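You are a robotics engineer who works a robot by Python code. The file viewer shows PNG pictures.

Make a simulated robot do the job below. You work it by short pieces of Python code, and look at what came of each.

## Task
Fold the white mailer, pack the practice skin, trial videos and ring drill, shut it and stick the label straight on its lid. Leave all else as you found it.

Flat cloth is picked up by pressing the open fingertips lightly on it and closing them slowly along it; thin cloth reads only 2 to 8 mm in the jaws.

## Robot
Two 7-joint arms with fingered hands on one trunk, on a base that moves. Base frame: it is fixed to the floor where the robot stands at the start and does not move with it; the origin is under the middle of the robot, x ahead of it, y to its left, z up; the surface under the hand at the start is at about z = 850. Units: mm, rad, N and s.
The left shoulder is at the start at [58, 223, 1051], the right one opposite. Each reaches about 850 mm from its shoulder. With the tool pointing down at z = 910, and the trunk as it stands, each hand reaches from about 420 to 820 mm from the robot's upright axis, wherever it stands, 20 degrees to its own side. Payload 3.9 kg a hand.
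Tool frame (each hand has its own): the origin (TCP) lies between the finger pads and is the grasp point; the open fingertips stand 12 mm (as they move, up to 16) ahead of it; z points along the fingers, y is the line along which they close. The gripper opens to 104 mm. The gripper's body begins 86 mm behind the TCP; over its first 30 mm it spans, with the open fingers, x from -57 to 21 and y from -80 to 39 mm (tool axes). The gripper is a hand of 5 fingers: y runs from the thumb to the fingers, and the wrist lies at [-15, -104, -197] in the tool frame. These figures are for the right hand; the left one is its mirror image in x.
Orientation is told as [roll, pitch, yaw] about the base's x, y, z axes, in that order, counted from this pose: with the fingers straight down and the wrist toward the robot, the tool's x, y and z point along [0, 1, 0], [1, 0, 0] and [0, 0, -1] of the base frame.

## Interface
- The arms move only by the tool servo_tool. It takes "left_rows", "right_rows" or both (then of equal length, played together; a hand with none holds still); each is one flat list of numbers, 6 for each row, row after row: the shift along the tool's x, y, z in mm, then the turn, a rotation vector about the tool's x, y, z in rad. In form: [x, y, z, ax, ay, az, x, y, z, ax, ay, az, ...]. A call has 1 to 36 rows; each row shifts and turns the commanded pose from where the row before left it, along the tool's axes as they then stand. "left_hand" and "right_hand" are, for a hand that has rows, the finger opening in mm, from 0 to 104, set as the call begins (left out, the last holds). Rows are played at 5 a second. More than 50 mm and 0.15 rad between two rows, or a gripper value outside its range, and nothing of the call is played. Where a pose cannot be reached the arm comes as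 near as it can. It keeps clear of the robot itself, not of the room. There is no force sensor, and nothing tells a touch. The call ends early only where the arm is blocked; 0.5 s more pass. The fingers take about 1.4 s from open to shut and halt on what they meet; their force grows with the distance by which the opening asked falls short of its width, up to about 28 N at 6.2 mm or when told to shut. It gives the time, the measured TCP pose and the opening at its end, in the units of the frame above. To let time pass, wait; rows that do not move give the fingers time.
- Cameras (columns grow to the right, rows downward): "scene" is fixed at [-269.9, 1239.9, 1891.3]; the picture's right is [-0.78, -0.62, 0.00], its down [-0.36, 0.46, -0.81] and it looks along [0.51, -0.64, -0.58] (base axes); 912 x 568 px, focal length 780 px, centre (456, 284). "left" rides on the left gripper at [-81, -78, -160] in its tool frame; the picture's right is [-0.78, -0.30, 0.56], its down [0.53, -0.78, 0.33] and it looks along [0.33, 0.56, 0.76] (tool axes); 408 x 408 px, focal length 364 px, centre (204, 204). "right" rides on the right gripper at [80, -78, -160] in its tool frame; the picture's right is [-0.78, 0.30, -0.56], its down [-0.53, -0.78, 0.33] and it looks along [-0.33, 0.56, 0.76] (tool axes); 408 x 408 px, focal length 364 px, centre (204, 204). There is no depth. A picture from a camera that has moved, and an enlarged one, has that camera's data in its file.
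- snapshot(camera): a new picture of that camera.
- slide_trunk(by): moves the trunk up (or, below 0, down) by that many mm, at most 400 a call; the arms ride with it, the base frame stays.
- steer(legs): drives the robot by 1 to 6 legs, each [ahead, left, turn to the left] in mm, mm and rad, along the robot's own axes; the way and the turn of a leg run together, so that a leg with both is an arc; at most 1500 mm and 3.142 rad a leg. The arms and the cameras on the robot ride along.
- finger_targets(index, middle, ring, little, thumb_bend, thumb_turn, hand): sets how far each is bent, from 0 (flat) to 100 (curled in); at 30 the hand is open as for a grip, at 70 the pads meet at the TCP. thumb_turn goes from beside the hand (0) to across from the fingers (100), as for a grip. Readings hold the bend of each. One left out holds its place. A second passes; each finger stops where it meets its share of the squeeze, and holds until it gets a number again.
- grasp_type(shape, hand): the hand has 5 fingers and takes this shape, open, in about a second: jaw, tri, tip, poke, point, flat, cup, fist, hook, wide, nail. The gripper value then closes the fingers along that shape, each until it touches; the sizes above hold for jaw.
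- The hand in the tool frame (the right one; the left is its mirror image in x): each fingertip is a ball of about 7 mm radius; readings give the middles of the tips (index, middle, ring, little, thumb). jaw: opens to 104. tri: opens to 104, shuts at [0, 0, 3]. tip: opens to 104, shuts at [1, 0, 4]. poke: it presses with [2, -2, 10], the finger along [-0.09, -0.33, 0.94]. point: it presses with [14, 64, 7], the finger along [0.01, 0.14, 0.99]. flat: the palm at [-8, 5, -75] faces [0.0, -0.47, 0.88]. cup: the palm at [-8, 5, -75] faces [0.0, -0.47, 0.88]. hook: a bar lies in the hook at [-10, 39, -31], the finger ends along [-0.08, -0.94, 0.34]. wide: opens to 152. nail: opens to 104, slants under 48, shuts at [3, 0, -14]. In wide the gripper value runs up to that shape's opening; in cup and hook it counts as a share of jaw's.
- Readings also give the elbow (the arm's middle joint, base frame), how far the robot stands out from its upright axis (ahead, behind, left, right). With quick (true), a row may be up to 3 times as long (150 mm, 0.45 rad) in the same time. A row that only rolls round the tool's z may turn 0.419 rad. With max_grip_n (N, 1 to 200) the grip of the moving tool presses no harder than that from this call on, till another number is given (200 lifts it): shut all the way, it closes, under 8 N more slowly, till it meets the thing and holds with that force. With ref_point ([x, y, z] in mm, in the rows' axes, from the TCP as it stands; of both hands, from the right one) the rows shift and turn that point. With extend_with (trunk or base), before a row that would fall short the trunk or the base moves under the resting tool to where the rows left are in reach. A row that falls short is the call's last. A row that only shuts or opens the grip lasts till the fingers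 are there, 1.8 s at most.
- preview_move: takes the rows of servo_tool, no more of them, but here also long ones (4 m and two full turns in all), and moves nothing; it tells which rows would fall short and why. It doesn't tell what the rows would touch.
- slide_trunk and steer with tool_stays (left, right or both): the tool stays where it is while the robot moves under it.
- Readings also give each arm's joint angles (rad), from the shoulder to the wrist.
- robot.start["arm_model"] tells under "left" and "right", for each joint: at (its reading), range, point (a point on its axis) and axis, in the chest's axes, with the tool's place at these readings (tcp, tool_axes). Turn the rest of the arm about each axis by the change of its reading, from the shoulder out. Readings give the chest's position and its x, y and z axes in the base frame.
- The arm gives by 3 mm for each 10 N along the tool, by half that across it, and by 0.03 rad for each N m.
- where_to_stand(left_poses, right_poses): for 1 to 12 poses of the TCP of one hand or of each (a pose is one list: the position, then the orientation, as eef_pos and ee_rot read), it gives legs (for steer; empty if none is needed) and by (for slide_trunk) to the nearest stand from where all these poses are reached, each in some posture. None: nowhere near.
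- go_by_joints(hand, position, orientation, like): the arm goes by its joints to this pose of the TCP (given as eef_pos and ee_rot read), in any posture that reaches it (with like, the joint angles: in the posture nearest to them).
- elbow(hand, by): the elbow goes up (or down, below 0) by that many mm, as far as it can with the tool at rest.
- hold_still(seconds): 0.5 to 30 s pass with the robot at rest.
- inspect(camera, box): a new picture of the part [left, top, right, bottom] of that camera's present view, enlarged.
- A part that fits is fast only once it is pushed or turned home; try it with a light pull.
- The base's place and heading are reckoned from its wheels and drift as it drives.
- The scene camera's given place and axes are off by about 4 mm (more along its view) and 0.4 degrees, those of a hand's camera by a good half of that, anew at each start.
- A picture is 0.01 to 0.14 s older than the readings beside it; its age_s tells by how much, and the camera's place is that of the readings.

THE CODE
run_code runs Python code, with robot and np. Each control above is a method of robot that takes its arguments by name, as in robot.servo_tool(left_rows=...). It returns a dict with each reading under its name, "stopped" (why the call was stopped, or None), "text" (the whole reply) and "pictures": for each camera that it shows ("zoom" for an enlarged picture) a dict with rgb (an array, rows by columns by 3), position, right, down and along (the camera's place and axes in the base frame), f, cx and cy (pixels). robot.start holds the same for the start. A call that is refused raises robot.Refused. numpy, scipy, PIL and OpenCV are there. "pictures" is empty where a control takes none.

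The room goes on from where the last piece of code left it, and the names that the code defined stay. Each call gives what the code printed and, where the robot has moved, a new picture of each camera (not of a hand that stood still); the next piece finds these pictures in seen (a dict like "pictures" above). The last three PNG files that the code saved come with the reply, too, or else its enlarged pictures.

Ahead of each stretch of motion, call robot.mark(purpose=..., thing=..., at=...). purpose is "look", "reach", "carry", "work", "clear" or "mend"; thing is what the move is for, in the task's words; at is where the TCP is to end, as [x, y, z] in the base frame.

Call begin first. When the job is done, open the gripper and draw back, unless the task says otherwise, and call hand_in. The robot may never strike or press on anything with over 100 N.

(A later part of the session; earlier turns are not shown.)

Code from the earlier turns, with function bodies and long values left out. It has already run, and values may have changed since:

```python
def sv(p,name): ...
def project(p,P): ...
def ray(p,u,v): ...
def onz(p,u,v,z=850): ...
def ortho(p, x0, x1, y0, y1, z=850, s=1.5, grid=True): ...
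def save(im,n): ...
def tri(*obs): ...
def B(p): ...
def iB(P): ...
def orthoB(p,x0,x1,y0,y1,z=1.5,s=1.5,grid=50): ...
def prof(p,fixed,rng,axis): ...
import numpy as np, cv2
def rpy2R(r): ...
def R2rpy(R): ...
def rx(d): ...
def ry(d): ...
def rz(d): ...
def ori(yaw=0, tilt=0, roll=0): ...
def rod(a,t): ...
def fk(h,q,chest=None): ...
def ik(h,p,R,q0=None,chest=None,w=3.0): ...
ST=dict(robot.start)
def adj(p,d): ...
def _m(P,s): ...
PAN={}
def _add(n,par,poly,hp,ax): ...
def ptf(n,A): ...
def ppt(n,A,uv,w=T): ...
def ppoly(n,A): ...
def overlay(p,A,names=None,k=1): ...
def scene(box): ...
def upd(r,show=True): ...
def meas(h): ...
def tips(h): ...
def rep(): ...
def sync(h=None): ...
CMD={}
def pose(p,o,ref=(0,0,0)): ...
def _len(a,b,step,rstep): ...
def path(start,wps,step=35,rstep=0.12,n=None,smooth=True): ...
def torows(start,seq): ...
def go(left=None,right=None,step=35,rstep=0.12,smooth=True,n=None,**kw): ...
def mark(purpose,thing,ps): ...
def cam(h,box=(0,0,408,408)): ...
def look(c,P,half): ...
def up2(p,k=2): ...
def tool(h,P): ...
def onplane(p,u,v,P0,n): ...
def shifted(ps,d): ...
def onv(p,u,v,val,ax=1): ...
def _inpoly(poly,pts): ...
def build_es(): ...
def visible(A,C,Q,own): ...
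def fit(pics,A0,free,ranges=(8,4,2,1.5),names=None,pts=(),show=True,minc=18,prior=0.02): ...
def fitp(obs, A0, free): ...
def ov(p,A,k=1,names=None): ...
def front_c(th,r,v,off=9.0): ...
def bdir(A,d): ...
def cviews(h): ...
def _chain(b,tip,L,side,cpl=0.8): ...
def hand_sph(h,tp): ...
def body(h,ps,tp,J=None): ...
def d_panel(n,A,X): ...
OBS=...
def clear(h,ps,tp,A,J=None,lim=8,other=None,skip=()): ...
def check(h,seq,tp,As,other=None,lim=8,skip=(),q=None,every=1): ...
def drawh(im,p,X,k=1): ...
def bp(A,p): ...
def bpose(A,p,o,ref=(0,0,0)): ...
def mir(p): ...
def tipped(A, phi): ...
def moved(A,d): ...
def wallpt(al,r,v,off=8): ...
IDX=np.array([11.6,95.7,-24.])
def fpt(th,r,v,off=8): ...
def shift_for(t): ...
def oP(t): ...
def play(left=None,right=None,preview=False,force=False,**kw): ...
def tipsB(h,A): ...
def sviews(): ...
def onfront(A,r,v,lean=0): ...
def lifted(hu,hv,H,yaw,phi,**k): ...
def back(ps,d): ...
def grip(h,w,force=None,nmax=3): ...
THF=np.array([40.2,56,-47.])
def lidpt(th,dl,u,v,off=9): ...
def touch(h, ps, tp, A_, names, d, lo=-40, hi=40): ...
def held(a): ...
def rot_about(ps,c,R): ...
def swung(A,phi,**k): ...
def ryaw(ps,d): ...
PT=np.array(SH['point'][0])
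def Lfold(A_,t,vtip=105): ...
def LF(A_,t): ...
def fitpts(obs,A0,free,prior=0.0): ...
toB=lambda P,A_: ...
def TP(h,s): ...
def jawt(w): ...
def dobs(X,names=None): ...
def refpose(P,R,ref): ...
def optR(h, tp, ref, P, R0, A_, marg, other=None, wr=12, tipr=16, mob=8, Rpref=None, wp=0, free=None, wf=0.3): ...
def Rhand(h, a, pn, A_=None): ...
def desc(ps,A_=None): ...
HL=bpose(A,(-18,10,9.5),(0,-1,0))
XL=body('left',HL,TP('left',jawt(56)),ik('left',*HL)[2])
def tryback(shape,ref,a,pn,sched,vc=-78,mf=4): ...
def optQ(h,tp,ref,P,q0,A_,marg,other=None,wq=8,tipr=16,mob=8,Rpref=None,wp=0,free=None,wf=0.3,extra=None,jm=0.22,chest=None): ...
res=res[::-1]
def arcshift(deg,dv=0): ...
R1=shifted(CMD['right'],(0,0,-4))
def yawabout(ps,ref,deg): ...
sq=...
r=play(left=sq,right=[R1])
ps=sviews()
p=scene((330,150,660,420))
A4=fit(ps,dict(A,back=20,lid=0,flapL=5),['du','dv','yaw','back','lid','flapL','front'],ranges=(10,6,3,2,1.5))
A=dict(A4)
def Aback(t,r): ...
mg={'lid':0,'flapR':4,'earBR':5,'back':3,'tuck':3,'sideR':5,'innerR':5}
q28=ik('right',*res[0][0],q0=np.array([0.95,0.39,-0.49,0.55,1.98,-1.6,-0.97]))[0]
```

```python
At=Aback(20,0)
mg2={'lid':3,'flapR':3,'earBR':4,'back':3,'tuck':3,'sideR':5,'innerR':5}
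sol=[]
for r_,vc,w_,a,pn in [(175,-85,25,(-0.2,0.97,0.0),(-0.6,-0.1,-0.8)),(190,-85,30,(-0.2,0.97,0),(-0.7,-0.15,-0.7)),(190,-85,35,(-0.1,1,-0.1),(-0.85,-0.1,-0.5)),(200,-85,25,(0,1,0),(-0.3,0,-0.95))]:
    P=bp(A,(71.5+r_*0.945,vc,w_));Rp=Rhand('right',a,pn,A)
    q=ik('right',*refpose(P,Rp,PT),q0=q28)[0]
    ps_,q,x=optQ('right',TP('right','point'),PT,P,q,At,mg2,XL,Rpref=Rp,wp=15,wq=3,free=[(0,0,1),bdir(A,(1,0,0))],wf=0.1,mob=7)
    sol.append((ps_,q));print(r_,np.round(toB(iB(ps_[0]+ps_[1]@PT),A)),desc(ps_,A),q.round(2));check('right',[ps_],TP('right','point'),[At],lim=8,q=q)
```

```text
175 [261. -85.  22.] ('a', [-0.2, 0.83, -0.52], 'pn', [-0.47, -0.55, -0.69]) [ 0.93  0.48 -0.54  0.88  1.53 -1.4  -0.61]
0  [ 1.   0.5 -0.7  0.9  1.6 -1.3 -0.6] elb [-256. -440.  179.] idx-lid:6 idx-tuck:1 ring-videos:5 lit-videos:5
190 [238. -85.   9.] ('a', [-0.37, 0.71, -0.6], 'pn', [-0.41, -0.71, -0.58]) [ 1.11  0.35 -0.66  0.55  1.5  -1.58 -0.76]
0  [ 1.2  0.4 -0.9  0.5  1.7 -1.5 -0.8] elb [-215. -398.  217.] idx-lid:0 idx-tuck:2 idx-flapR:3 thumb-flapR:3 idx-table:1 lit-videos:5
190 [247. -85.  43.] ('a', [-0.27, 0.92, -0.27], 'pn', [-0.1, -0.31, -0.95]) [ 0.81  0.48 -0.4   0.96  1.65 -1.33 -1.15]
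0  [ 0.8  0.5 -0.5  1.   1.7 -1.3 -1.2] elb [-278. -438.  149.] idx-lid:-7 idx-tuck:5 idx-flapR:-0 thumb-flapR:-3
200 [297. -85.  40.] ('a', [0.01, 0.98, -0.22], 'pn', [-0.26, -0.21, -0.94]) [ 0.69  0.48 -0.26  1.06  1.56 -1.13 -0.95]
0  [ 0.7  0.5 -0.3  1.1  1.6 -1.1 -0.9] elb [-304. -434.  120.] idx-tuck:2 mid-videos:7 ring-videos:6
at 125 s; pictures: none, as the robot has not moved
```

```python
def tryflat(sched,a,pn,q=None):
    out=[];Rp=Rhand('right',a,pn,A);q=np.array([0.57,0.53,-0.24,1.31,1.51,-0.93,-1.]) if q is None else q
    for t,lid,r_,vc in sched:
        At=dict(A,back=t,lid=lid);P=ppt('lid',At,(71.5+r_,vc),-7.5)
        q=ik('right',*refpose(P,Rp,IDX),q0=q)[0]
        ps_,q,x=optQ('right',TP('right','flat'),IDX,P,q,At,{'lid':0,'flapR':2,'earBR':5,'back':3,'tuck':0,'sideR':5,'innerR':5},XL,Rpref=Rp,wp=15,wq=3)
        out.append((ps_,At));print(t,np.round(toB(P,A)),desc(ps_,A),q.round(2));Rp=ps_[1]
    check('right',[r[0] for r in out],TP('right','flat'),[r[1] for r in out],lim=6,q=ik('right',*out[0][0],q0=q)[0])
    return out
sc=[(20,-2.6,200,-84),(28,2,190,-84),(36,6,176,-84),(45,10,160,-84),(55,12,142,-84),(66,13,125,-84),(78,13,112,-84),(90,13,105,-84),(102,14,105,-84),(113,14,105,-84)]
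f1=tryflat(sc,(-0.15,1,0.05),(0.4,0.1,-0.9))
```

```text
20 [264. -84.  56.] ('a', [-0.38, 0.9, -0.23], 'pn', [0.33, -0.1, -0.94]) [ 0.96  0.37 -0.24  0.55  1.54 -1.45 -1.9 ]
28 [241. -84.  87.] ('a', [-0.41, 0.9, -0.16], 'pn', [0.29, -0.04, -0.96]) [ 0.88  0.45 -0.35  0.77  1.74 -1.41 -1.78]
36 [212. -84. 107.] ('a', [-0.41, 0.9, -0.16], 'pn', [0.29, -0.04, -0.96]) [ 0.79  0.52 -0.4   1.04  1.8  -1.34 -1.62]
45 [179. -84. 120.] ('a', [-0.43, 0.89, -0.15], 'pn', [0.3, -0.01, -0.95]) [ 0.71  0.55 -0.4   1.22  1.81 -1.29 -1.54]
55 [148. -84. 122.] ('a', [-0.45, 0.88, -0.14], 'pn', [0.31, 0.01, -0.95]) [ 0.65  0.56 -0.4   1.35  1.81 -1.26 -1.5 ]
66 [119. -84. 118.] ('a', [-0.48, 0.87, -0.14], 'pn', [0.31, 0.02, -0.95]) [ 0.6   0.56 -0.4   1.44  1.8  -1.24 -1.49]
78 [ 94. -84. 112.] ('a', [-0.51, 0.85, -0.14], 'pn', [0.32, 0.03, -0.95]) [ 0.57  0.56 -0.41  1.5   1.78 -1.23 -1.48]
90 [ 72. -84. 107.] ('a', [-0.54, 0.83, -0.16], 'pn', [0.33, 0.03, -0.94]) [ 0.55  0.57 -0.44  1.54  1.77 -1.23 -1.47]
102 [ 49. -84. 105.] ('a', [-0.56, 0.81, -0.18], 'pn', [0.33, 0.03, -0.94]) [ 0.54  0.57 -0.47  1.6   1.76 -1.22 -1.44]
113 [ 30. -84.  99.] ('a', [-0.58, 0.79, -0.2], 'pn', [0.34, 0.02, -0.94]) [ 0.54  0.58 -0.51  1.64  1.74 -1.2  -1.41]
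0  [ 1.   0.4 -0.5  0.6  1.7 -1.4 -1.9] elb [-243. -415.  178.] idx-lid:-3 mid-lid:1 idx-tuck:-2 mid-tuck:-1 ring-tuck:0 lit-tuck:2 idx-flapR:-1 thumb-flapR:2
1  [ 0.9  0.5 -0.4  0.8  1.8 -1.4 -1.8] elb [-262. -428.  161.] idx-lid:1 mid-lid:2 idx-tuck:5 mid-tuck:3 idx-flapR:1 thumb-flapR:4
2  [ 0.8  0.5 -0.4  1.   1.8 -1.3 -1.6] elb [-288. -446.  145.] idx-lid:0 mid-lid:5 idx-flapR:3 thumb-flapR:2
3  [ 0.7  0.6 -0.4  1.2  1.8 -1.3 -1.5] elb [-306. -454.  133.] idx-lid:0 idx-flapR:5 thumb-flapR:2
4  [ 0.7  0.6 -0.4  1.4  1.8 -1.3 -1.5] elb [-321. -457.  122.] idx-lid:0 thumb-flapR:2
5  [ 0.6  0.6 -0.4  1.4  1.8 -1.2 -1.5] elb [-332. -458.  114.] idx-lid:0 thumb-flapR:2
6  [ 0.6  0.6 -0.4  1.5  1.8 -1.2 -1.5] elb [-339. -458.  109.] idx-lid:0 thumb-flapR:2
7  [ 0.6  0.6 -0.5  1.5  1.8 -1.2 -1.5] elb [-343. -458.  106.] idx-lid:0 thumb-flapR:2
8  [ 0.6  0.6 -0.5  1.6  1.8 -1.2 -1.4] elb [-345. -461.  107.] idx-lid:0 thumb-flapR:2
9  [ 0.5  0.6 -0.5  1.6  1.8 -1.2 -1.4] elb [-347. -463.  107.] idx-lid:0 thumb-flapR:2
at 125 s; pictures: none, as the robot has not moved
```

```python
sc=[(20,-2.6,230,-86),(28,3,210,-86),(36,7,186,-85),(45,10,162,-84),(55,12,142,-84),(66,13,125,-84),(78,13,112,-84),(90,13,105,-84),(102,14,105,-84),(113,14,105,-84)]
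f2=tryflat(sc,(-0.1,1,0.0),(0.3,0.0,-0.95))
def sdist(n,A_,P):
    o=ppt(n,A_,PAN[n][1][0,:2],0.8);nn=ppt(n,A_,PAN[n][1][0,:2],1.8)-o;return (np.array(P)-o)@nn
print([round(float(sdist('flapR',At_,iB(p_[0]+p_[1]@THF))),0) for p_,At_ in f2])
def check2(Ls,Rs,tl,tr,lim=25):
    N=max(len(Ls),len(Rs));o=[]
    for i in range(N):
        a=body('left',Ls[min(i,len(Ls)-1)],tl);b=body('right',Rs[min(i,len(Rs)-1)],tr)
        D=np.linalg.norm(a[:,None,:3]-b[None,:,:3],axis=2)-a[:,None,3]-b[None,:,3];o.append(int(D.min()))
    print('hands apart',o)
E1=shifted(f2[0][0],(0,0,-9));E0=shifted(E1,bdir(A,(10,-42,4)));Eu=shifted(E0,bdir(A,(-15,-20,55)))
Ra=shifted(CMD['right'],bdir(A,(-10,-8,45)));Rb=refpose(bp(A,(90,-90,115)),Rhand('right',(0.35,0.85,-0.35),(-0.1,-0.3,-0.9),A),IDX)
Rs=path(CMD['right'],[Ra,Rb,Eu,E0],n=17)
La=bpose(A,(10,150,130),(15,0,0));Lb=bpose(A,(-15,20,75),(0,-1,0))
Ls=path(CMD['left'],[La],n=7)+path(La,[Lb,shifted(HL,(0,0,12))],n=8)+[shifted(HL,(0,0,4)),HL]
check('right',Rs,TP('right','flat'),[A]*len(Rs),lim=10,q=np.array(ST['right_joint angles']))
check('left',Ls,TP('left',jawt(70)),[A]*len(Ls),lim=10,q=np.array(ST['left_joint angles']))
check2(Ls,Rs,TP('left',jawt(70)),TP('right','flat'))
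play(left=Ls,right=Rs,preview=True)
```

```text
20 [292. -86.  65.] ('a', [-0.18, 0.97, -0.18], 'pn', [0.28, -0.13, -0.95]) [ 0.79  0.43 -0.18  0.84  1.58 -1.26 -1.68]
28 [258. -86.  99.] ('a', [-0.22, 0.97, -0.11], 'pn', [0.32, -0.04, -0.95]) [ 0.69  0.48 -0.2   1.08  1.67 -1.22 -1.62]
36 [219. -85. 116.] ('a', [-0.26, 0.96, -0.07], 'pn', [0.35, 0.02, -0.94]) [ 0.6   0.49 -0.2   1.25  1.71 -1.19 -1.59]
45 [181. -84. 121.] ('a', [-0.3, 0.95, -0.04], 'pn', [0.37, 0.08, -0.93]) [ 0.53  0.49 -0.2   1.37  1.72 -1.18 -1.59]
55 [148. -84. 122.] ('a', [-0.36, 0.93, -0.03], 'pn', [0.39, 0.12, -0.91]) [ 0.49  0.48 -0.2   1.45  1.73 -1.19 -1.62]
66 [119. -84. 118.] ('a', [-0.42, 0.91, -0.03], 'pn', [0.41, 0.16, -0.9]) [ 0.46  0.47 -0.22  1.49  1.74 -1.2  -1.65]
78 [ 94. -84. 112.] ('a', [-0.47, 0.88, -0.05], 'pn', [0.42, 0.18, -0.89]) [ 0.46  0.47 -0.26  1.52  1.74 -1.22 -1.68]
90 [ 72. -84. 107.] ('a', [-0.53, 0.85, -0.07], 'pn', [0.43, 0.19, -0.88]) [ 0.47  0.48 -0.31  1.54  1.75 -1.23 -1.69]
102 [ 49. -84. 105.] ('a', [-0.58, 0.81, -0.11], 'pn', [0.44, 0.19, -0.87]) [ 0.49  0.49 -0.37  1.58  1.74 -1.24 -1.67]
113 [ 30. -84.  99.] ('a', [-0.61, 0.77, -0.16], 'pn', [0.46, 0.19, -0.87]) [ 0.51  0.51 -0.43  1.61  1.73 -1.24 -1.65]
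0  [ 0.8  0.5 -0.3  0.8  1.7 -1.2 -1.7] elb [-281. -432.  141.] idx-tuck:-2 mid-tuck:-1 ring-tuck:2
1  [ 0.7  0.5 -0.2  1.1  1.7 -1.2 -1.6] elb [-305. -439.  122.] idx-lid:0 idx-tuck:-0 mid-tuck:2 idx-flapR:4 thumb-flapR:2
2  [ 0.6  0.5 -0.2  1.3  1.7 -1.2 -1.6] elb [-326. -440.  106.] idx-lid:0 mid-lid:5 mid-tuck:6 idx-flapR:2 thumb-flapR:2
3  [ 0.5  0.5 -0.2  1.4  1.7 -1.2 -1.6] elb [-342. -438.   93.] idx-lid:0 idx-flapR:4 thumb-flapR:2
4  [ 0.5  0.5 -0.2  1.4  1.7 -1.2 -1.6] elb [-352. -436.   86.] idx-lid:0 idx-flapR:6 thumb-flapR:2
5  [ 0.5  0.5 -0.2  1.5  1.8 -1.2 -1.7] elb [-357. -434.   82.] idx-lid:0 thumb-flapR:2
6  [ 0.5  0.5 -0.3  1.5  1.8 -1.2 -1.7] elb [-359. -435.   82.] idx-lid:0 thumb-flapR:2
7  [ 0.5  0.5 -0.3  1.5  1.8 -1.2 -1.7] elb [-357. -437.   84.] idx-lid:0 thumb-flapR:2
8  [ 0.5  0.5 -0.4  1.6  1.8 -1.2 -1.7] elb [-352. -443.   90.] idx-lid:0 thumb-flapR:2
9  [ 0.5  0.5 -0.5  1.6  1.8 -1.2 -1.7] elb [-348. -447.   96.] idx-lid:0 thumb-flapR:2
[-9.0, -11.0, -11.0, -11.0, -11.0, -11.0, -11.0, -11.0, -11.0, -11.0]
0  [ 1.4  0.  -1.7  1.7  0.8 -1.5  1.7] elb [-179. -271.  267.] 
1  [ 1.4  0.  -1.7  1.8  0.7 -1.5  1.7] elb [-176. -284.  286.] 
2  [ 1.4  0.2 -1.8  1.9  0.7 -1.5  1.7] elb [-177. -319.  287.] 
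3  [ 1.4  0.3 -1.7  2.1  0.5 -1.4  1.6] elb [-188. -369.  275.] 
4  [ 1.3  0.5 -1.7  2.2  0.4 -1.4  1.5] elb [-217. -429.  251.] 
5  [ 1.2  0.7 -1.6  2.3  0.3 -1.3  1.3] elb [-263. -488.  230.] 
6  [ 1.   0.9 -1.4  2.4  0.3 -1.1  1.1] elb [-315. -534.  225.] 
7  [ 0.9  1.1 -1.4  2.4  0.3 -0.9  1. ] elb [-356. -563.  232.] 
8  [ 0.9  1.2 -1.3  2.3  0.4 -0.6  0.8] elb [-383. -581.  249.] 
9  [ 0.9  1.2 -1.3  2.2  0.6 -0.4  0.6] elb [-396. -591.  267.] 
10  [ 1.   1.3 -1.4  2.   1.2 -0.2 -0.1] elb [-397. -593.  278.] 
11  [ 0.7  1.2 -0.9  1.8  1.8 -0.4 -0.9] elb [-402. -583.  234.] 
12  [ 0.5  1.  -0.6  1.6  1.9 -0.8 -1.1] elb [-391. -554.  181.] 
13  [ 0.6  0.8 -0.4  1.4  1.8 -1.  -1.3] elb [-362. -518.  150.] 
14  [ 0.7  0.7 -0.3  1.2  1.8 -1.2 -1.5] elb [-329. -492.  147.] 
15  [ 0.7  0.6 -0.3  1.   1.8 -1.3 -1.6] elb [-310. -475.  147.] 
16  [ 0.8  0.5 -0.3  0.8  1.7 -1.3 -1.7] elb [-293. -451.  143.] thumb-green:-2 palm-green:8 wrist-green:2
0  [ 0.9  0.7 -0.7  1.3  1.4 -1.1 -0.8] elb [-287.  361.  194.] 
1  [ 1.   0.7 -0.8  1.4  1.3 -1.  -0.5] elb [-291.  371.  202.] 
2  [ 1.   0.8 -0.8  1.5  1.2 -1.  -0.3] elb [-293.  379.  211.] 
3  [ 1.   0.8 -0.9  1.6  1.2 -1.1 -0.1] elb [-293.  385.  223.] 
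4  [ 1.1  0.8 -1.   1.7  1.1 -1.1  0.1] elb [-291.  390.  237.] 
5  [ 1.2  0.8 -1.1  1.8  1.1 -1.2  0.4] elb [-287.  393.  254.] 
6  [ 1.3  0.9 -1.2  1.8  1.1 -1.2  0.6] elb [-281.  394.  275.] 
7  [ 1.3  0.9 -1.3  1.9  1.1 -1.2  0.6] elb [-280.  396.  284.] 
8  [ 1.3  0.9 -1.3  2.   1.1 -1.2  0.7] elb [-278.  394.  287.] 
9  [ 1.3  0.8 -1.4  2.   1.  -1.2  0.7] elb [-275.  391.  285.] 
10  [ 1.3  0.8 -1.4  2.1  1.  -1.1  0.7] elb [-273.  388.  279.] 
11  [ 1.3  0.8 -1.4  2.1  1.  -1.1  0.7] elb [-273.  385.  270.] 
12  [ 1.2  0.8 -1.4  2.1  0.9 -1.1  0.7] elb [-274.  383.  260.] 
13  [ 1.2  0.8 -1.4  2.1  0.9 -1.1  0.7] elb [-278.  380.  243.] 
14  [ 1.1  0.8 -1.4  2.1  0.8 -1.1  0.7] elb [-284.  377.  223.] idx-bottom:7 mid-bottom:7 thumb-bottom:9 thumb-front:6 idx-table:9 mid-table:8 thumb-table:10
15  [ 1.1  0.8 -1.3  2.   0.8 -1.1  0.7] elb [-287.  376.  215.] idx-bottom:-1 mid-bottom:-1 ring-bottom:3 thumb-bottom:1 thumb-front:2 idx-table:1 mid-table:0 ring-table:4 thumb-table:2
16  [ 1.   0.8 -1.3  2.   0.8 -1.1  0.7] elb [-290.  375.  210.] idx-bottom:-5 mid-bottom:-5 ring-bottom:-1 thumb-bottom:-3 thumb-front:0 idx-table:-3 mid-table:-4 ring-table:0 thumb-table:-2
hands apart [91, 89, 108, 135, 160, 188, 211, 205, 196, 194, 202, 220, 243, 266, 284, 289, 284]
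PREVIEW: every row is in reach
at 125 s; pictures: scene
```

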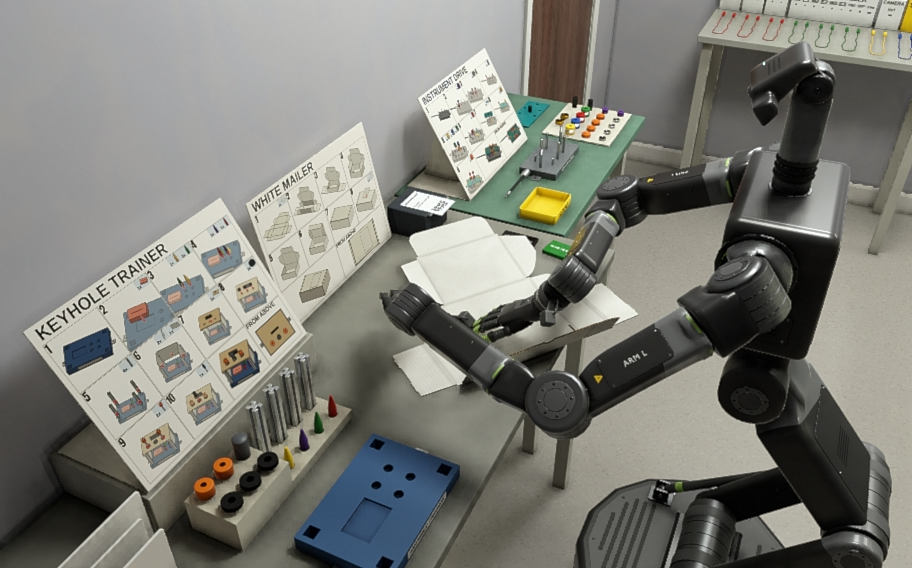

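```python
p=scene((330,150,660,420))
for nm,xy in [('tray bottom front',(578,160)),('green front corner',(610,190)),('pen tip',(476,103))]:
    print(nm,[np.round(iB(onz(p,*xy,850+z))).tolist() for z in (0,20)])
for z0 in (0,20):
    b=onz(p,578,160,850+z0);print(z0,[(hh,np.round(project(p,b+[0,0,hh])).tolist()) for hh in (20,30,40)])
for xy in [(547,78),(615,94),(580,137),(507,119)]: print(np.round(iB(onz(p,*xy,850+40))))
p2=scene((480,90,640,230));sv(p2,'s0.png')
for xy in [(330,330),(520,270)]: print(np.round(iB(onz(p2,*xy,850+20))))
```

```text
tray bottom front [[5.0, -435.0, 0.0], [-5.0, -404.0, 20.0]]
green front corner [[-52.0, -387.0, 0.0], [-61.0, -357.0, 20.0]]
pen tip [[171.0, -511.0, 0.0], [158.0, -478.0, 20.0]]
0 [(20, [[579.0, 146.0]]), (30, [[580.0, 139.0]]), (40, [[580.0, 132.0]])]
20 [(20, [[579.0, 146.0]]), (30, [[580.0, 138.0]]), (40, [[581.0, 131.0]])]
[  89. -543.   40.]
[  -2. -540.   40.]
[   1. -423.   40.]
[  96. -425.   40.]
[ 157. -652.   20.]
[  68. -797.   20.]
at 125 s; pictures: s0.png
```

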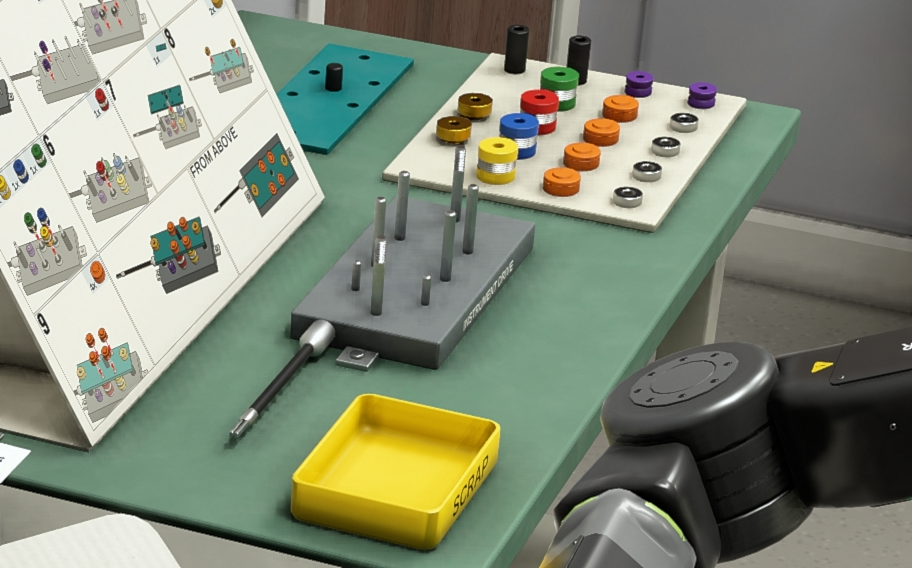

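```python
OBS['green']=((-55,700),(-1200,-385),(-30,10));OBS['tray']=((-3,102),(-562,-426),(0,35));OBS['pins']=((70,210),(-840,-610),(0,115));OBS['isheet']=((240,420),(-760,-395),(0,330))
Rb=refpose(bp(A,(110,-80,120)),Rhand('right',(0.05,0.88,-0.45),(0.0,-0.45,-0.88),A),IDX)
Rs=path(CMD['right'],[Ra,Rb,Eu,E0],n=17)
check('right',Rs[5:],TP('right','flat'),[A]*len(Rs),lim=10,q=np.array(ST['right_joint angles']))
HL=bpose(A,(-14,10,9.5),(0,-1,0));XL=body('left',HL,TP('left',jawt(56)),ik('left',*HL)[2])
Ls=path(CMD['left'],[La],n=7)+path(La,[Lb,shifted(HL,(0,0,12))],n=8)+[shifted(HL,(0,0,4)),HL]
check('left',[HL],TP('left',jawt(56)),[dict(A,back=113,lid=14)],lim=10)
play(left=Ls,right=Rs,preview=True)
```

```text
0  [ 1.2  0.7 -1.5  2.2  0.6 -1.1  1. ] elb [-246. -475.  246.] 
1  [ 1.2  0.8 -1.4  2.2  0.7 -1.   0.8] elb [-285. -519.  246.] 
2  [ 1.1  1.  -1.3  2.2  0.9 -0.8  0.5] elb [-321. -549.  253.] 
3  [ 1.1  1.1 -1.3  2.1  1.1 -0.7  0.1] elb [-345. -566.  258.] 
4  [ 1.   1.1 -1.2  2.   1.4 -0.6 -0.2] elb [-363. -575.  259.] 
5  [ 0.9  1.1 -1.1  1.9  1.6 -0.6 -0.6] elb [-375. -577.  248.] 
6  [ 0.7  1.1 -0.8  1.7  1.8 -0.7 -0.9] elb [-378. -567.  217.] 
7  [ 0.6  0.9 -0.5  1.5  1.8 -0.9 -1.1] elb [-369. -543.  179.] 
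8  [ 0.6  0.8 -0.4  1.3  1.8 -1.1 -1.3] elb [-349. -514.  155.] 
9  [ 0.7  0.7 -0.3  1.1  1.8 -1.2 -1.5] elb [-326. -491.  149.] 
10  [ 0.7  0.6 -0.3  1.   1.8 -1.3 -1.6] elb [-309. -474.  147.] 
11  [ 0.8  0.5 -0.3  0.8  1.7 -1.3 -1.7] elb [-293. -451.  143.] 
0  [ 0.7  0.6 -0.9  2.   0.7 -1.3  0.4] elb [-325.  337.  126.] idx-bottom:-5 mid-bottom:-5 ring-bottom:-1 thumb-bottom:-4 thumb-front:8 idx-back:7 mid-back:2 ring-back:5 lit-back:10 idx-lid:9 mid-lid:7 ring-lid:8 lit-lid:9 palm-lid:2 wrist-lid:5 wrist-tuck:-8 arm-tuck:-2 idx-table:-4 mid-table:-4 ring-table:-0 thumb-table:-3
PREVIEW: every row is in reach
at 125 s; pictures: scene
```

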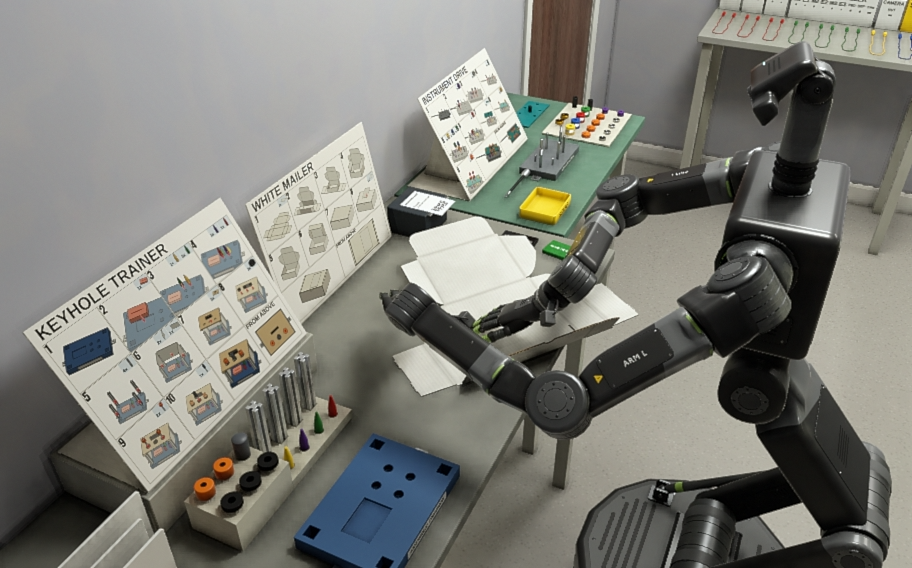

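```python
HL=bpose(A,(-18,10,9.5),(0,-1,0));XL=body('left',HL,TP('left',jawt(56)),ik('left',*HL)[2])
Rs=path(CMD['right'],[Ra,Rb,Eu],n=14)
Ls=path(CMD['left'],[La,Lb,shifted(HL,(0,0,12))],n=13)+[shifted(HL,(0,0,4)),HL]
check2(Ls,Rs,TP('left',jawt(70)),TP('right','flat'))
mark('reach','white mailer: hold the bottom down',HL)
upd(robot.grasp_type(shape='jaw',hand='left'))
r=play(left=Ls,right=Rs,lh=56)
print(tipsB('left',A),tipsB('right',A))
ps=sviews();A5=fit(ps,A,['du','dv','yaw','back','lid','flapL','front'],ranges=(10,6,3,2,1.5))
p=scene((330,150,660,420));save(ov(p,A5),'s0.png')
```

```text
hands apart [100, 107, 126, 139, 155, 175, 195, 194, 185, 179, 190, 217, 254, 287, 288]
t 125.8
left [ 95.2 180.9  55.2] jaw 99.9  err [-1.2  0.5  0.6] [ 0.3 -0.  -0.2] q [ 0.94  0.66 -0.69  1.23  1.44 -1.1  -0.99] elb [-280.  352.  188.]
right [-90.7  50.5  -9.6] flat 96.1  err [2.9 0.4 2. ] [ 0.3 -1.7  0. ] q [ 1.18  0.03 -1.6   1.62  0.52 -1.53  1.55] elb [-199. -277.  206.]
NOTE ["left joints allow a turn about the tool's z of: [3.491, -1.047]", "right joints allow a turn about the tool's z of: [1.396, -1.571]"]
t 130.0
left [-90.3  26.3  15.5] jaw 54.9  err [-0.3 -1.5  6. ] [-0.3 -0.8  0.2] q [ 0.72  0.67 -0.95  2.05  0.69 -1.26  0.46] elb [-319.  349.  143.]
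right [  67.3 -355.    50.4] flat 96.1  err [ 3.8  1.2 -2.3] [0.1 0.1 0.4] q [ 1.03  0.92 -1.13  1.08  2.49 -0.95 -1.78] elb [-313. -535.  232.]
[[18, 2, 12], [18, 20, 12], [18, 37, 15], [21, 51, 28], [-52, 9, 13]] [[288, -145, 114], [308, -129, 120], [329, -132, 125], [359, -153, 129], [274, -195, 108]]
{'du': -82.1, 'dv': 8.9, 'yaw': -35.7, 'back': 19.1, 'lid': -1.7, 'flapL': 25.4, 'front': 60.7} n 637 inl 608 med 0.25
at 130 s; pictures: scene, right, left, s0.png
```

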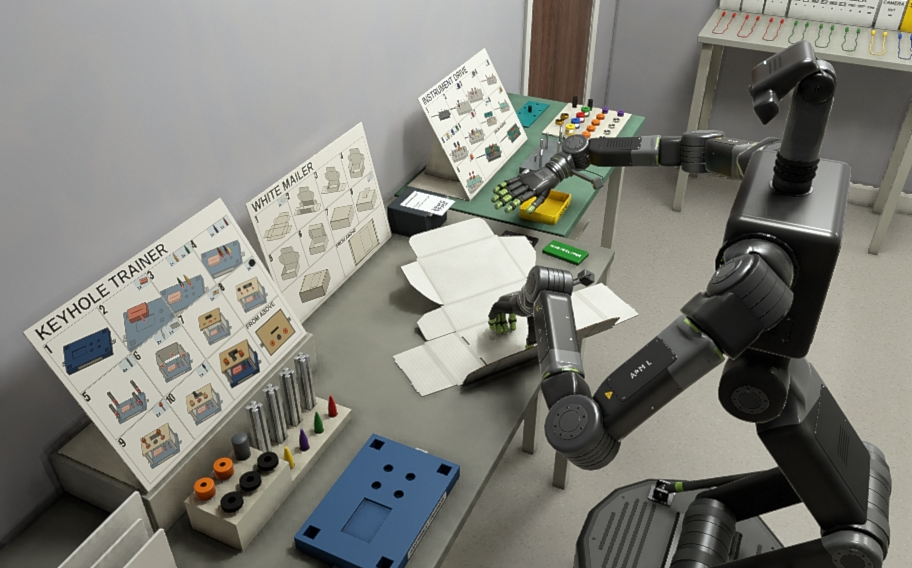

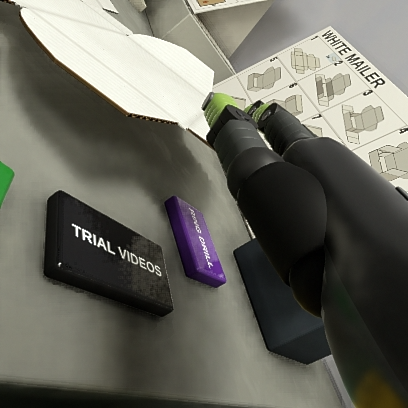

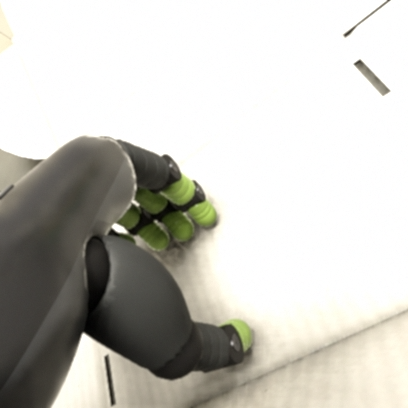

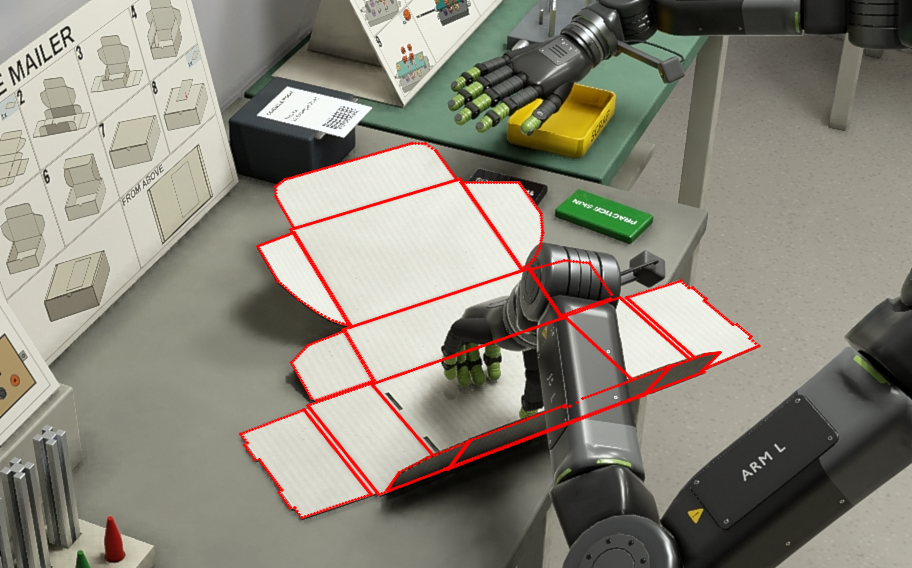

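```python
E1=shifted(f2[0][0],(0,0,-12));E0=shifted(E1,bdir(A,(10,-42,4)))
FB=[x[0] for x in f2]
Rs=path(CMD['right'],[E0],n=3)+[path(E0,[E1],n=2)[0],E1]+path(E1,FB[:7],n=10)
Ae=dict(A,back=19,lid=-1.7)
check('right',Rs[:6],TP('right','flat'),[Ae]*6,lim=7,q=np.array(ST['right_joint angles']))
play(right=Rs,preview=True)
```

```text
0  [ 0.8  0.7 -0.6  1.   2.  -1.1 -1.7] elb [-316. -502.  172.] 
1  [ 0.8  0.6 -0.4  0.9  1.9 -1.2 -1.7] elb [-305. -474.  152.] 
2  [ 0.8  0.6 -0.3  0.8  1.8 -1.3 -1.8] elb [-293. -454.  146.] 
3  [ 0.8  0.5 -0.3  0.8  1.7 -1.2 -1.7] elb [-286. -440.  142.] 
4  [ 0.8  0.5 -0.3  0.8  1.7 -1.2 -1.7] elb [-279. -427.  141.] 
5  [ 0.8  0.5 -0.3  0.9  1.7 -1.2 -1.7] elb [-283. -432.  140.] idx-tuck:-7 mid-tuck:-7 ring-tuck:-8
PREVIEW: every row is in reach
at 130 s; pictures: scene
```

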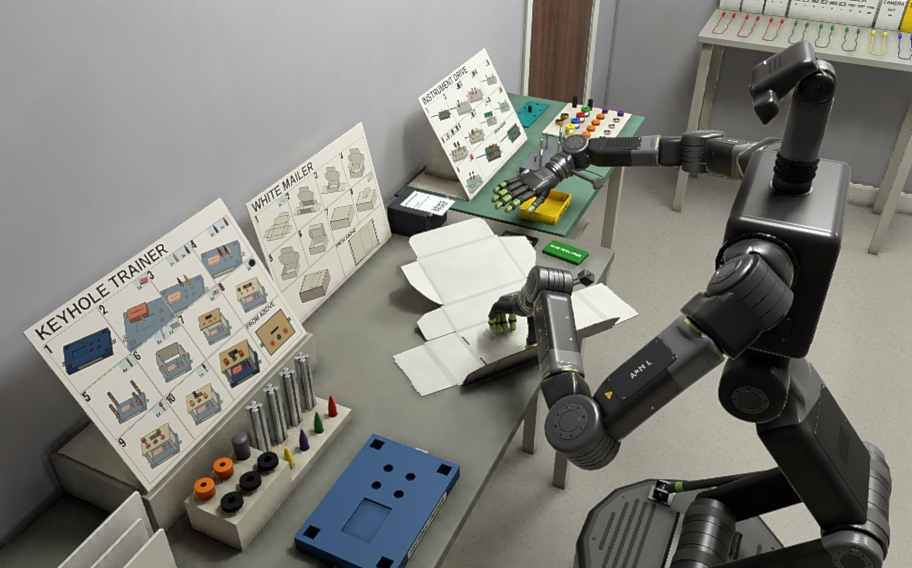

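```python
mark('work','white mailer: fold the back wall up',Rs[-1])
r=play(right=Rs)
print(tipsB('left',A),tipsB('right',A))
ps=sviews();A5=fit(ps,dict(A,back=76,lid=12),['du','dv','yaw','back','lid','flapL','front'],ranges=(16,10,6,3,2,1.5))
p=scene((330,150,660,420));save(ov(p,A5),'s0.png')
```

```text
NOTE ["right joints allow a turn about the tool's z of: [1.571, -2.443]"]
t 133.5
left [-90.5  25.9  15.2] jaw 54.8  err [-0.5 -1.9  5.7] [-0.2 -0.9 -0. ] q [ 0.72  0.67 -0.95  2.05  0.69 -1.26  0.46] elb [-319.  349.  143.]
right [ -12.8 -179.3   49.5] flat 0.1  err [3.4 0.9 0.7] [0.6 0.2 0.3] q [ 0.79  0.84 -1.    1.5   2.41 -0.8  -1.96] elb [-331. -516.  178.]
[[17, 2, 11], [16, 19, 11], [19, 36, 15], [21, 51, 27], [-54, 8, 12]] [[98, -82, 113], [108, -62, 126], [128, -61, 135], [162, -72, 140], [98, -133, 96]]
{'du': -84.5, 'dv': 10.6, 'yaw': -36.5, 'back': 77.6, 'lid': 5.4, 'flapL': 25.5, 'front': 61.4} n 562 inl 535 med 0.27
at 133 s; pictures: scene, right, s0.png
```

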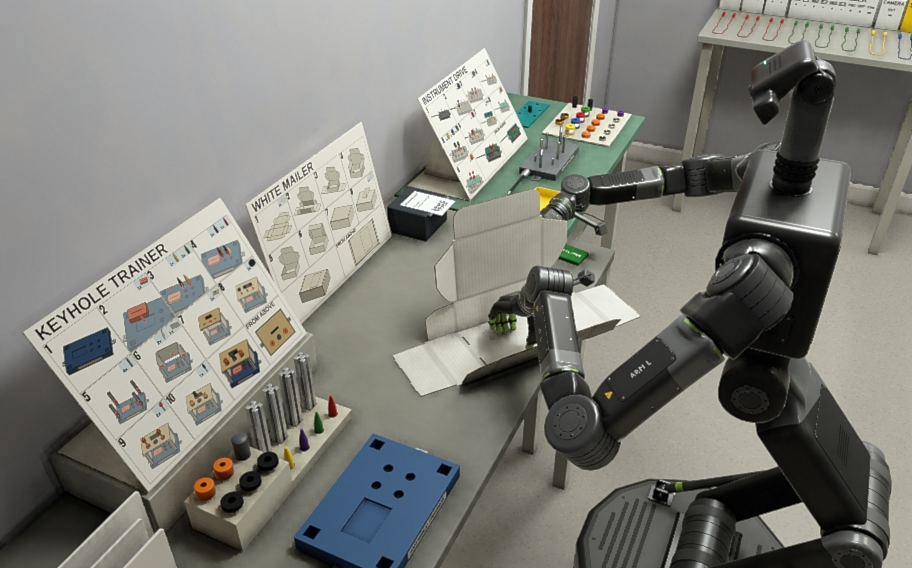

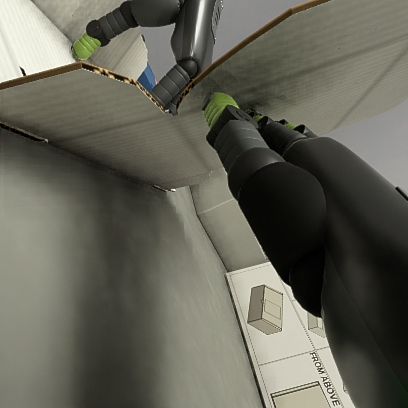

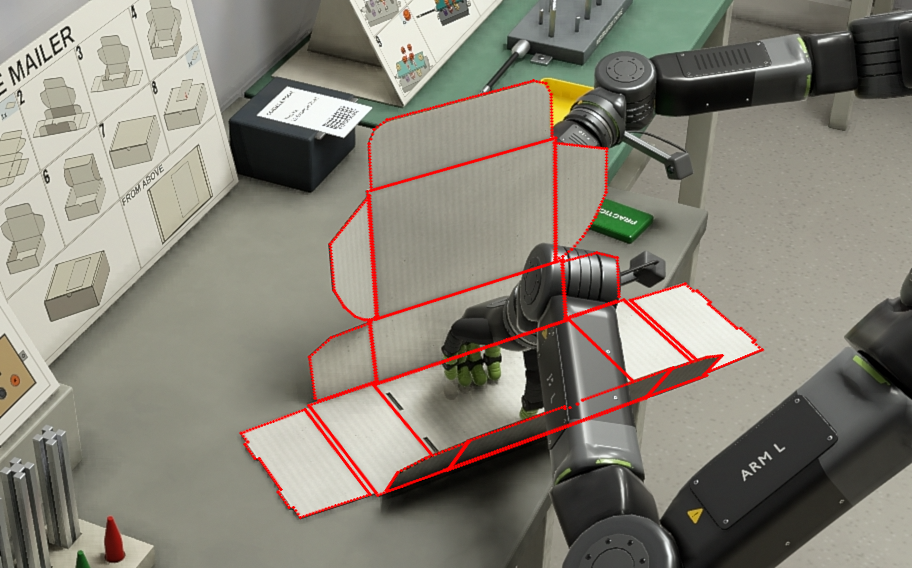

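```python
A=dict(A5)
d=(-2.5,1.5,0)
FB2=[shifted(x,d) for x in FB]
over=shifted(FB2[9],bdir(A,(-5,0,-3)))
bk=refpose(bp(A,(137,-98,92)),FB[6][1],IDX)
Rs=path(CMD['right'],FB2[7:9]+[over],n=5)+[over]+path(over,[FB2[7],bk],n=5)
check('right',[over,bk],TP('right','flat'),[dict(A,back=116,lid=6),dict(A,back=60,lid=0)],lim=8,q=np.array(ST['right_joint angles']),other=None)
check2([CMD['left']],Rs,TP('left',jawt(56)),TP('right','flat'))
mark('work','white mailer: fold the back wall up',over)
r=play(right=Rs)
print(tipsB('left',A),tipsB('right',A))
ps=sviews();A5=fit(ps,dict(A,back=62,lid=0),['du','dv','yaw','back','lid','flapL','front'],ranges=(16,10,6,3,2,1.5))
p=scene((330,150,660,420));save(ov(p,A5),'s0.png')
```

```text
0  [ 0.6  0.7 -0.8  1.6  2.  -1.  -1.7] elb [-337. -489.  138.] idx-lid:-4 thumb-flapR:-0
1  [ 0.5  0.6 -0.4  1.3  1.9 -1.2 -1.8] elb [-345. -457.  105.] idx-lid:4 mid-lid:7 idx-flapR:5
hands apart [94, 82, 71, 61, 51, 51, 67, 87, 106, 123, 137]
NOTE ["right joints allow a turn about the tool's z of: [1.745, -1.92]"]
t 136.2
left [-90.5  26.1  15.4] jaw 55.5  err [-0.4 -1.7  5.9] [-0.3 -1.   0. ] q [ 0.73  0.67 -0.95  2.06  0.69 -1.26  0.46] elb [-321.  349.  141.]
right [   7.  -214.5   27.6] flat 0.1  err [ 1.4  1.6 -1.2] [0.4 0.1 0.2] q [ 0.8   0.81 -0.98  1.33  2.46 -0.92 -2.07] elb [-324. -511.  175.]
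[[22, 3, 11], [21, 20, 12], [22, 38, 15], [24, 52, 28], [-50, 8, 12]] [[137, -96, 90], [149, -77, 104], [168, -75, 113], [203, -86, 118], [140, -147, 74]]
{'du': -84.3, 'dv': 12.7, 'yaw': -40.4, 'back': 55.6, 'lid': 1.1, 'flapL': 25.6, 'front': 60.7} n 539 inl 523 med 0.26
at 136 s; pictures: scene, right, s0.png
```

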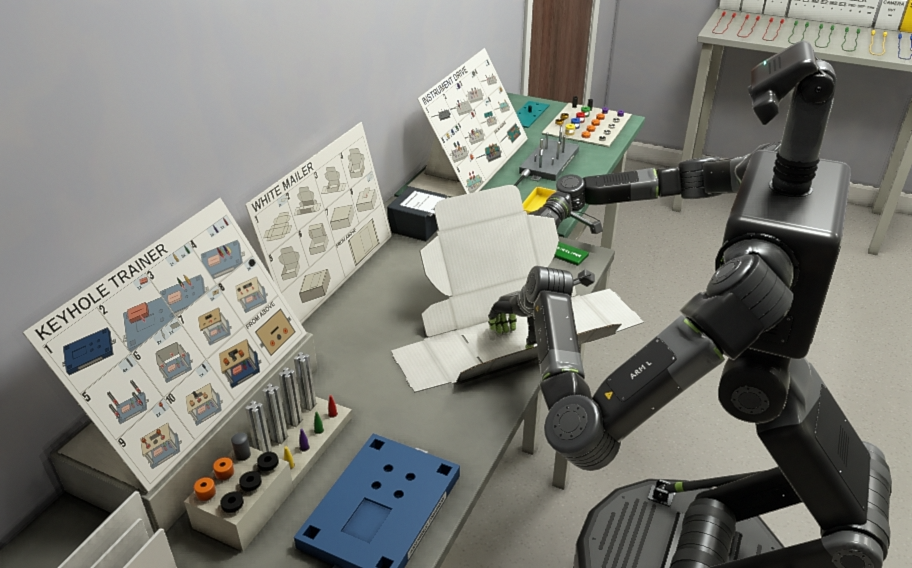

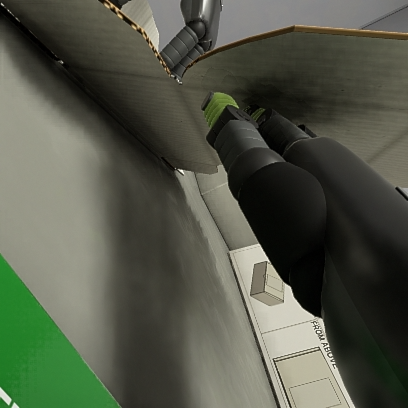

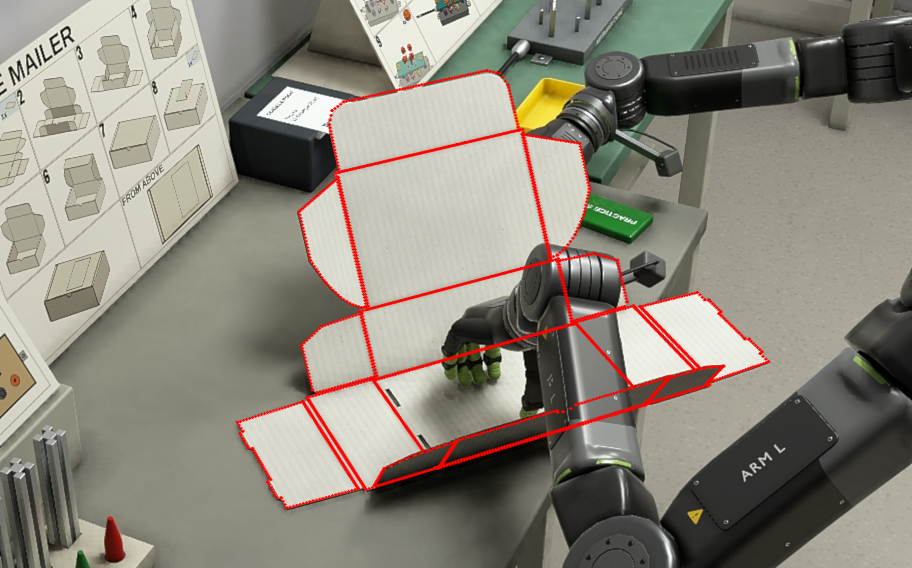

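```python
A=dict(A5);XL=body('left',meas('left'),TP('left',jawt(56)),ik('left',*CMD['left'],q0=np.array(ST['left_joint angles']))[2])
def earpath(h,n,A_,sched,R0,q,other,wall=None,shape='point',ref=PT):
    out=[];Rp=R0;sg=1 if n[-1]=='L' else -1;su=1 if n[3]=='B' else -1;wn='back' if su>0 else 'front';sd=n[-1]
    ref=mir(ref) if h=='left' else ref
    for phi,s,d,dw in sched:
        At=dict(A_);At[n]=phi;At[wn]=A_[wn]+dw
        P=ppt(n,At,(su*(71.5+s),sg*(111.5+d)),-7.5)
        q=ik(h,*refpose(P,Rp,ref),q0=q)[0]
        mg={k:6 for k in ['back','front','lid','flap'+sd,'side'+sd,'inner'+sd,'earB'+sd,'earF'+sd,'bottom']};mg[n]=0
        ps_,q,x=optQ(h,TP(h,shape),ref,P,q,At,mg,other,Rpref=Rp,wp=15,wq=3)
        out.append((ps_,At));print(phi,np.round(toB(P,A_)),desc(ps_,A_),q.round(2));Rp=ps_[1]
    return out,q
qR=np.array(ST['right_joint angles'])
scB=[(0,46,42,0),(20,45,44,4),(45,43,47,6),(70,41,51,6),(92,40,55,4),(114,39,59,2)]
eB,q=earpath('right','earBR',A,scB,Rhand('right',(-0.3,0.93,-0.15),(-0.2,-0.2,-0.95),A),qR,XL)
check('right',[e[0] for e in eB],TP('right','point'),[e[1] for e in eB],lim=7,q=qR)
A_e=dict(A,earBR=66)
eF,q=earpath('right','earFR',A_e,scB,Rhand('right',(0.0,0.98,-0.15),(0.1,-0.2,-0.95),A),q,XL)
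check('right',[e[0] for e in eF],TP('right','point'),[e[1] for e in eF],lim=7,q=q)
check2([CMD['left']],[e[0] for e in eB+eF],TP('left',jawt(56)),TP('right','point'))
```

```text
0 [ 104. -153.   35.] ('a', [-0.35, 0.92, -0.15], 'pn', [-0.27, -0.26, -0.93]) [ 0.35  0.93 -0.63  1.71  2.11 -0.84 -1.01]
20 [  88. -156.   44.] ('a', [-0.35, 0.92, -0.15], 'pn', [-0.27, -0.26, -0.93]) [ 0.21  0.82 -0.4   1.79  1.91 -0.95 -0.87]
45 [  68. -151.   52.] ('a', [-0.35, 0.92, -0.15], 'pn', [-0.27, -0.26, -0.93]) [ 0.15  0.76 -0.32  1.87  1.79 -0.99 -0.78]
70 [  51. -137.   59.] ('a', [-0.35, 0.92, -0.15], 'pn', [-0.27, -0.26, -0.93]) [ 0.15  0.7  -0.32  1.91  1.7  -0.99 -0.7 ]
92 [  44. -118.   64.] ('a', [-0.35, 0.92, -0.15], 'pn', [-0.27, -0.26, -0.93]) [ 0.2   0.66 -0.35  1.92  1.64 -0.99 -0.64]
114 [ 44. -95.  65.] ('a', [-0.24, 0.96, -0.12], 'pn', [-0.29, -0.19, -0.94]) [ 0.15  0.6  -0.36  1.96  1.5  -0.87 -0.55]
0  [ 0.3  0.9 -0.6  1.7  2.1 -0.9 -1. ] elb [-422. -539.  143.] idx-earBR:-1
1  [ 0.2  0.8 -0.4  1.8  1.9 -1.  -0.9] elb [-443. -520.  114.] idx-earBR:0
2  [ 0.1  0.7 -0.3  1.9  1.8 -1.  -0.8] elb [-453. -506.   98.] idx-earBR:0
3  [ 0.2  0.7 -0.3  1.9  1.7 -1.  -0.7] elb [-451. -494.   88.] idx-earBR:0
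4  [ 0.2  0.7 -0.3  1.9  1.6 -1.  -0.6] elb [-439. -482.   81.] idx-earBR:0
5  [ 0.2  0.6 -0.4  2.   1.5 -0.9 -0.6] elb [-449. -467.   68.] idx-earBR:0 lit-flapR:6 palm-flapR:6
0 [-101. -154.   37.] ('a', [0.17, 0.98, 0.12], 'pn', [0.34, 0.05, -0.94]) [-0.7   0.34 -0.52  2.3   0.22 -0.04 -0.67]
20 [ -84. -156.   45.] ('a', [0.17, 0.97, 0.15], 'pn', [0.35, 0.09, -0.93]) [-0.66  0.39 -0.49  2.29  0.19 -0.01 -0.57]
45 [ -63. -151.   52.] ('a', [0.17, 0.97, 0.17], 'pn', [0.35, 0.1, -0.93]) [-0.61  0.42 -0.47  2.29  0.2  -0.03 -0.5 ]
70 [ -46. -137.   57.] ('a', [0.17, 0.97, 0.17], 'pn', [0.35, 0.1, -0.93]) [-0.53  0.41 -0.47  2.29  0.18 -0.08 -0.44]
92 [ -39. -118.   61.] ('a', [0.17, 0.97, 0.17], 'pn', [0.35, 0.1, -0.93]) [-0.46  0.38 -0.49  2.27  0.14 -0.14 -0.39]
114 [-39. -95.  62.] ('a', [0.17, 0.97, 0.17], 'pn', [0.35, 0.1, -0.93]) [-0.39  0.33 -0.53  2.24  0.07 -0.19 -0.34]
0  [-0.7  0.4 -0.5  2.3 -0.1 -0.  -0.4] elb [-694. -391.   93.] idx-earFR:-2
1  [-0.7  0.4 -0.5  2.3 -0.  -0.  -0.3] elb [-683. -403.   91.] idx-earFR:0
2  [-0.6  0.4 -0.5  2.3 -0.  -0.  -0.3] elb [-665. -413.   83.] idx-earFR:0
3  [-0.5  0.4 -0.5  2.3 -0.  -0.1 -0.2] elb [-644. -415.   71.] idx-earFR:0
4  [-0.4  0.4 -0.5  2.3 -0.1 -0.1 -0.2] elb [-624. -408.   59.] idx-earFR:0
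5  [-0.4  0.4 -0.6  2.2 -0.1 -0.2 -0.1] elb [-605. -394.   46.] idx-earFR:0
hands apart [158, 153, 143, 127, 106, 85, 120, 114, 106, 97, 86, 74]
at 136 s; pictures: none, as the robot has not moved
```

```python
q=ik('right',*eB[-1][0],q0=np.array([0.15,0.6,-0.36,1.96,1.5,-0.87,-0.55]))[0]
scF=[(0,46,50,0),(20,45,48,4),(45,43,49,6),(70,41,52,6),(92,40,55,4),(114,39,59,2)]
eF,q=earpath('right','earFR',A_e,scF,Rhand('right',(-0.25,0.9,-0.35),(0.4,-0.2,-0.85),A),q,XL)
check('right',[e[0] for e in eF],TP('right','point'),[e[1] for e in eF],lim=7,q=q)
check2([CMD['left']],[e[0] for e in eB+eF],TP('left',jawt(56)),TP('right','point'))
print([np.round(toB(iB(e[0][0]+e[0][1]@[-15,-104,-197]),A)).tolist() for e in eF], [np.round(iB(e[0][0]+e[0][1]@[80,-78,-160])).tolist() for e in eF])
print(ST['stands out'])
```

```text
0 [-101. -162.   37.] ('a', [-0.47, 0.84, -0.26], 'pn', [0.05, -0.27, -0.96]) [-0.05  0.6  -0.42  2.29  1.23 -1.05 -0.66]
20 [ -83. -159.   46.] ('a', [-0.6, 0.76, -0.25], 'pn', [-0.14, -0.41, -0.9]) [ 0.14  0.63 -0.47  2.11  1.54 -1.16 -0.59]
45 [ -62. -152.   52.] ('a', [-0.73, 0.62, -0.3], 'pn', [-0.2, -0.62, -0.76]) [ 0.42  0.62 -0.61  1.87  1.74 -1.36 -0.48]
70 [ -45. -137.   57.] ('a', [-0.73, 0.62, -0.28], 'pn', [-0.39, -0.72, -0.58]) [ 0.54  0.66 -0.75  1.75  1.91 -1.31 -0.33]
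92 [ -39. -118.   61.] ('a', [-0.59, 0.77, -0.25], 'pn', [-0.53, -0.6, -0.6]) [ 0.45  0.72 -0.73  1.87  1.86 -1.06 -0.25]
114 [-39. -95.  62.] ('a', [-0.34, 0.9, -0.27], 'pn', [-0.63, -0.43, -0.64]) [ 0.28  0.7  -0.65  2.07  1.47 -0.85  0.09]
0  [ 0.2  0.9 -0.8  2.3  1.3 -0.7 -0.5] elb [-451. -530.  122.] idx-earFR:-7
1  [ 0.3  0.8 -0.7  2.1  1.6 -0.9 -0.6] elb [-425. -514.  114.] idx-earFR:-7
2  [ 0.5  0.7 -0.8  1.9  1.8 -1.2 -0.5] elb [-366. -492.  120.] idx-earFR:-7
3  [ 0.6  0.7 -0.8  1.7  1.9 -1.3 -0.3] elb [-355. -482.  118.] ring-earBR:6 palm-earBR:5 idx-earFR:-7
4  [ 0.4  0.7 -0.7  1.9  1.8 -1.1 -0.2] elb [-389. -486.  102.] ring-earBR:6 palm-earBR:6 idx-earFR:-0
5  [ 0.3  0.7 -0.6  2.1  1.5 -0.9  0.1] elb [-423. -489.   91.] ring-earBR:5 palm-earBR:6 idx-earFR:0
hands apart [158, 153, 143, 127, 106, 85, 109, 102, 96, 97, 91, 75]
[[42.0, -349.0, 143.0], [97.0, -320.0, 139.0], [150.0, -267.0, 146.0], [172.0, -255.0, 132.0], [150.0, -281.0, 129.0], [95.0, -303.0, 138.0]] [[-365.0, -221.0, 129.0], [-308.0, -242.0, 151.0], [-234.0, -246.0, 178.0], [-194.0, -243.0, 186.0], [-217.0, -236.0, 183.0], [-256.0, -200.0, 187.0]]
[552.0, 365.0, 490.0, 525.0]
at 136 s; pictures: none, as the robot has not moved
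```

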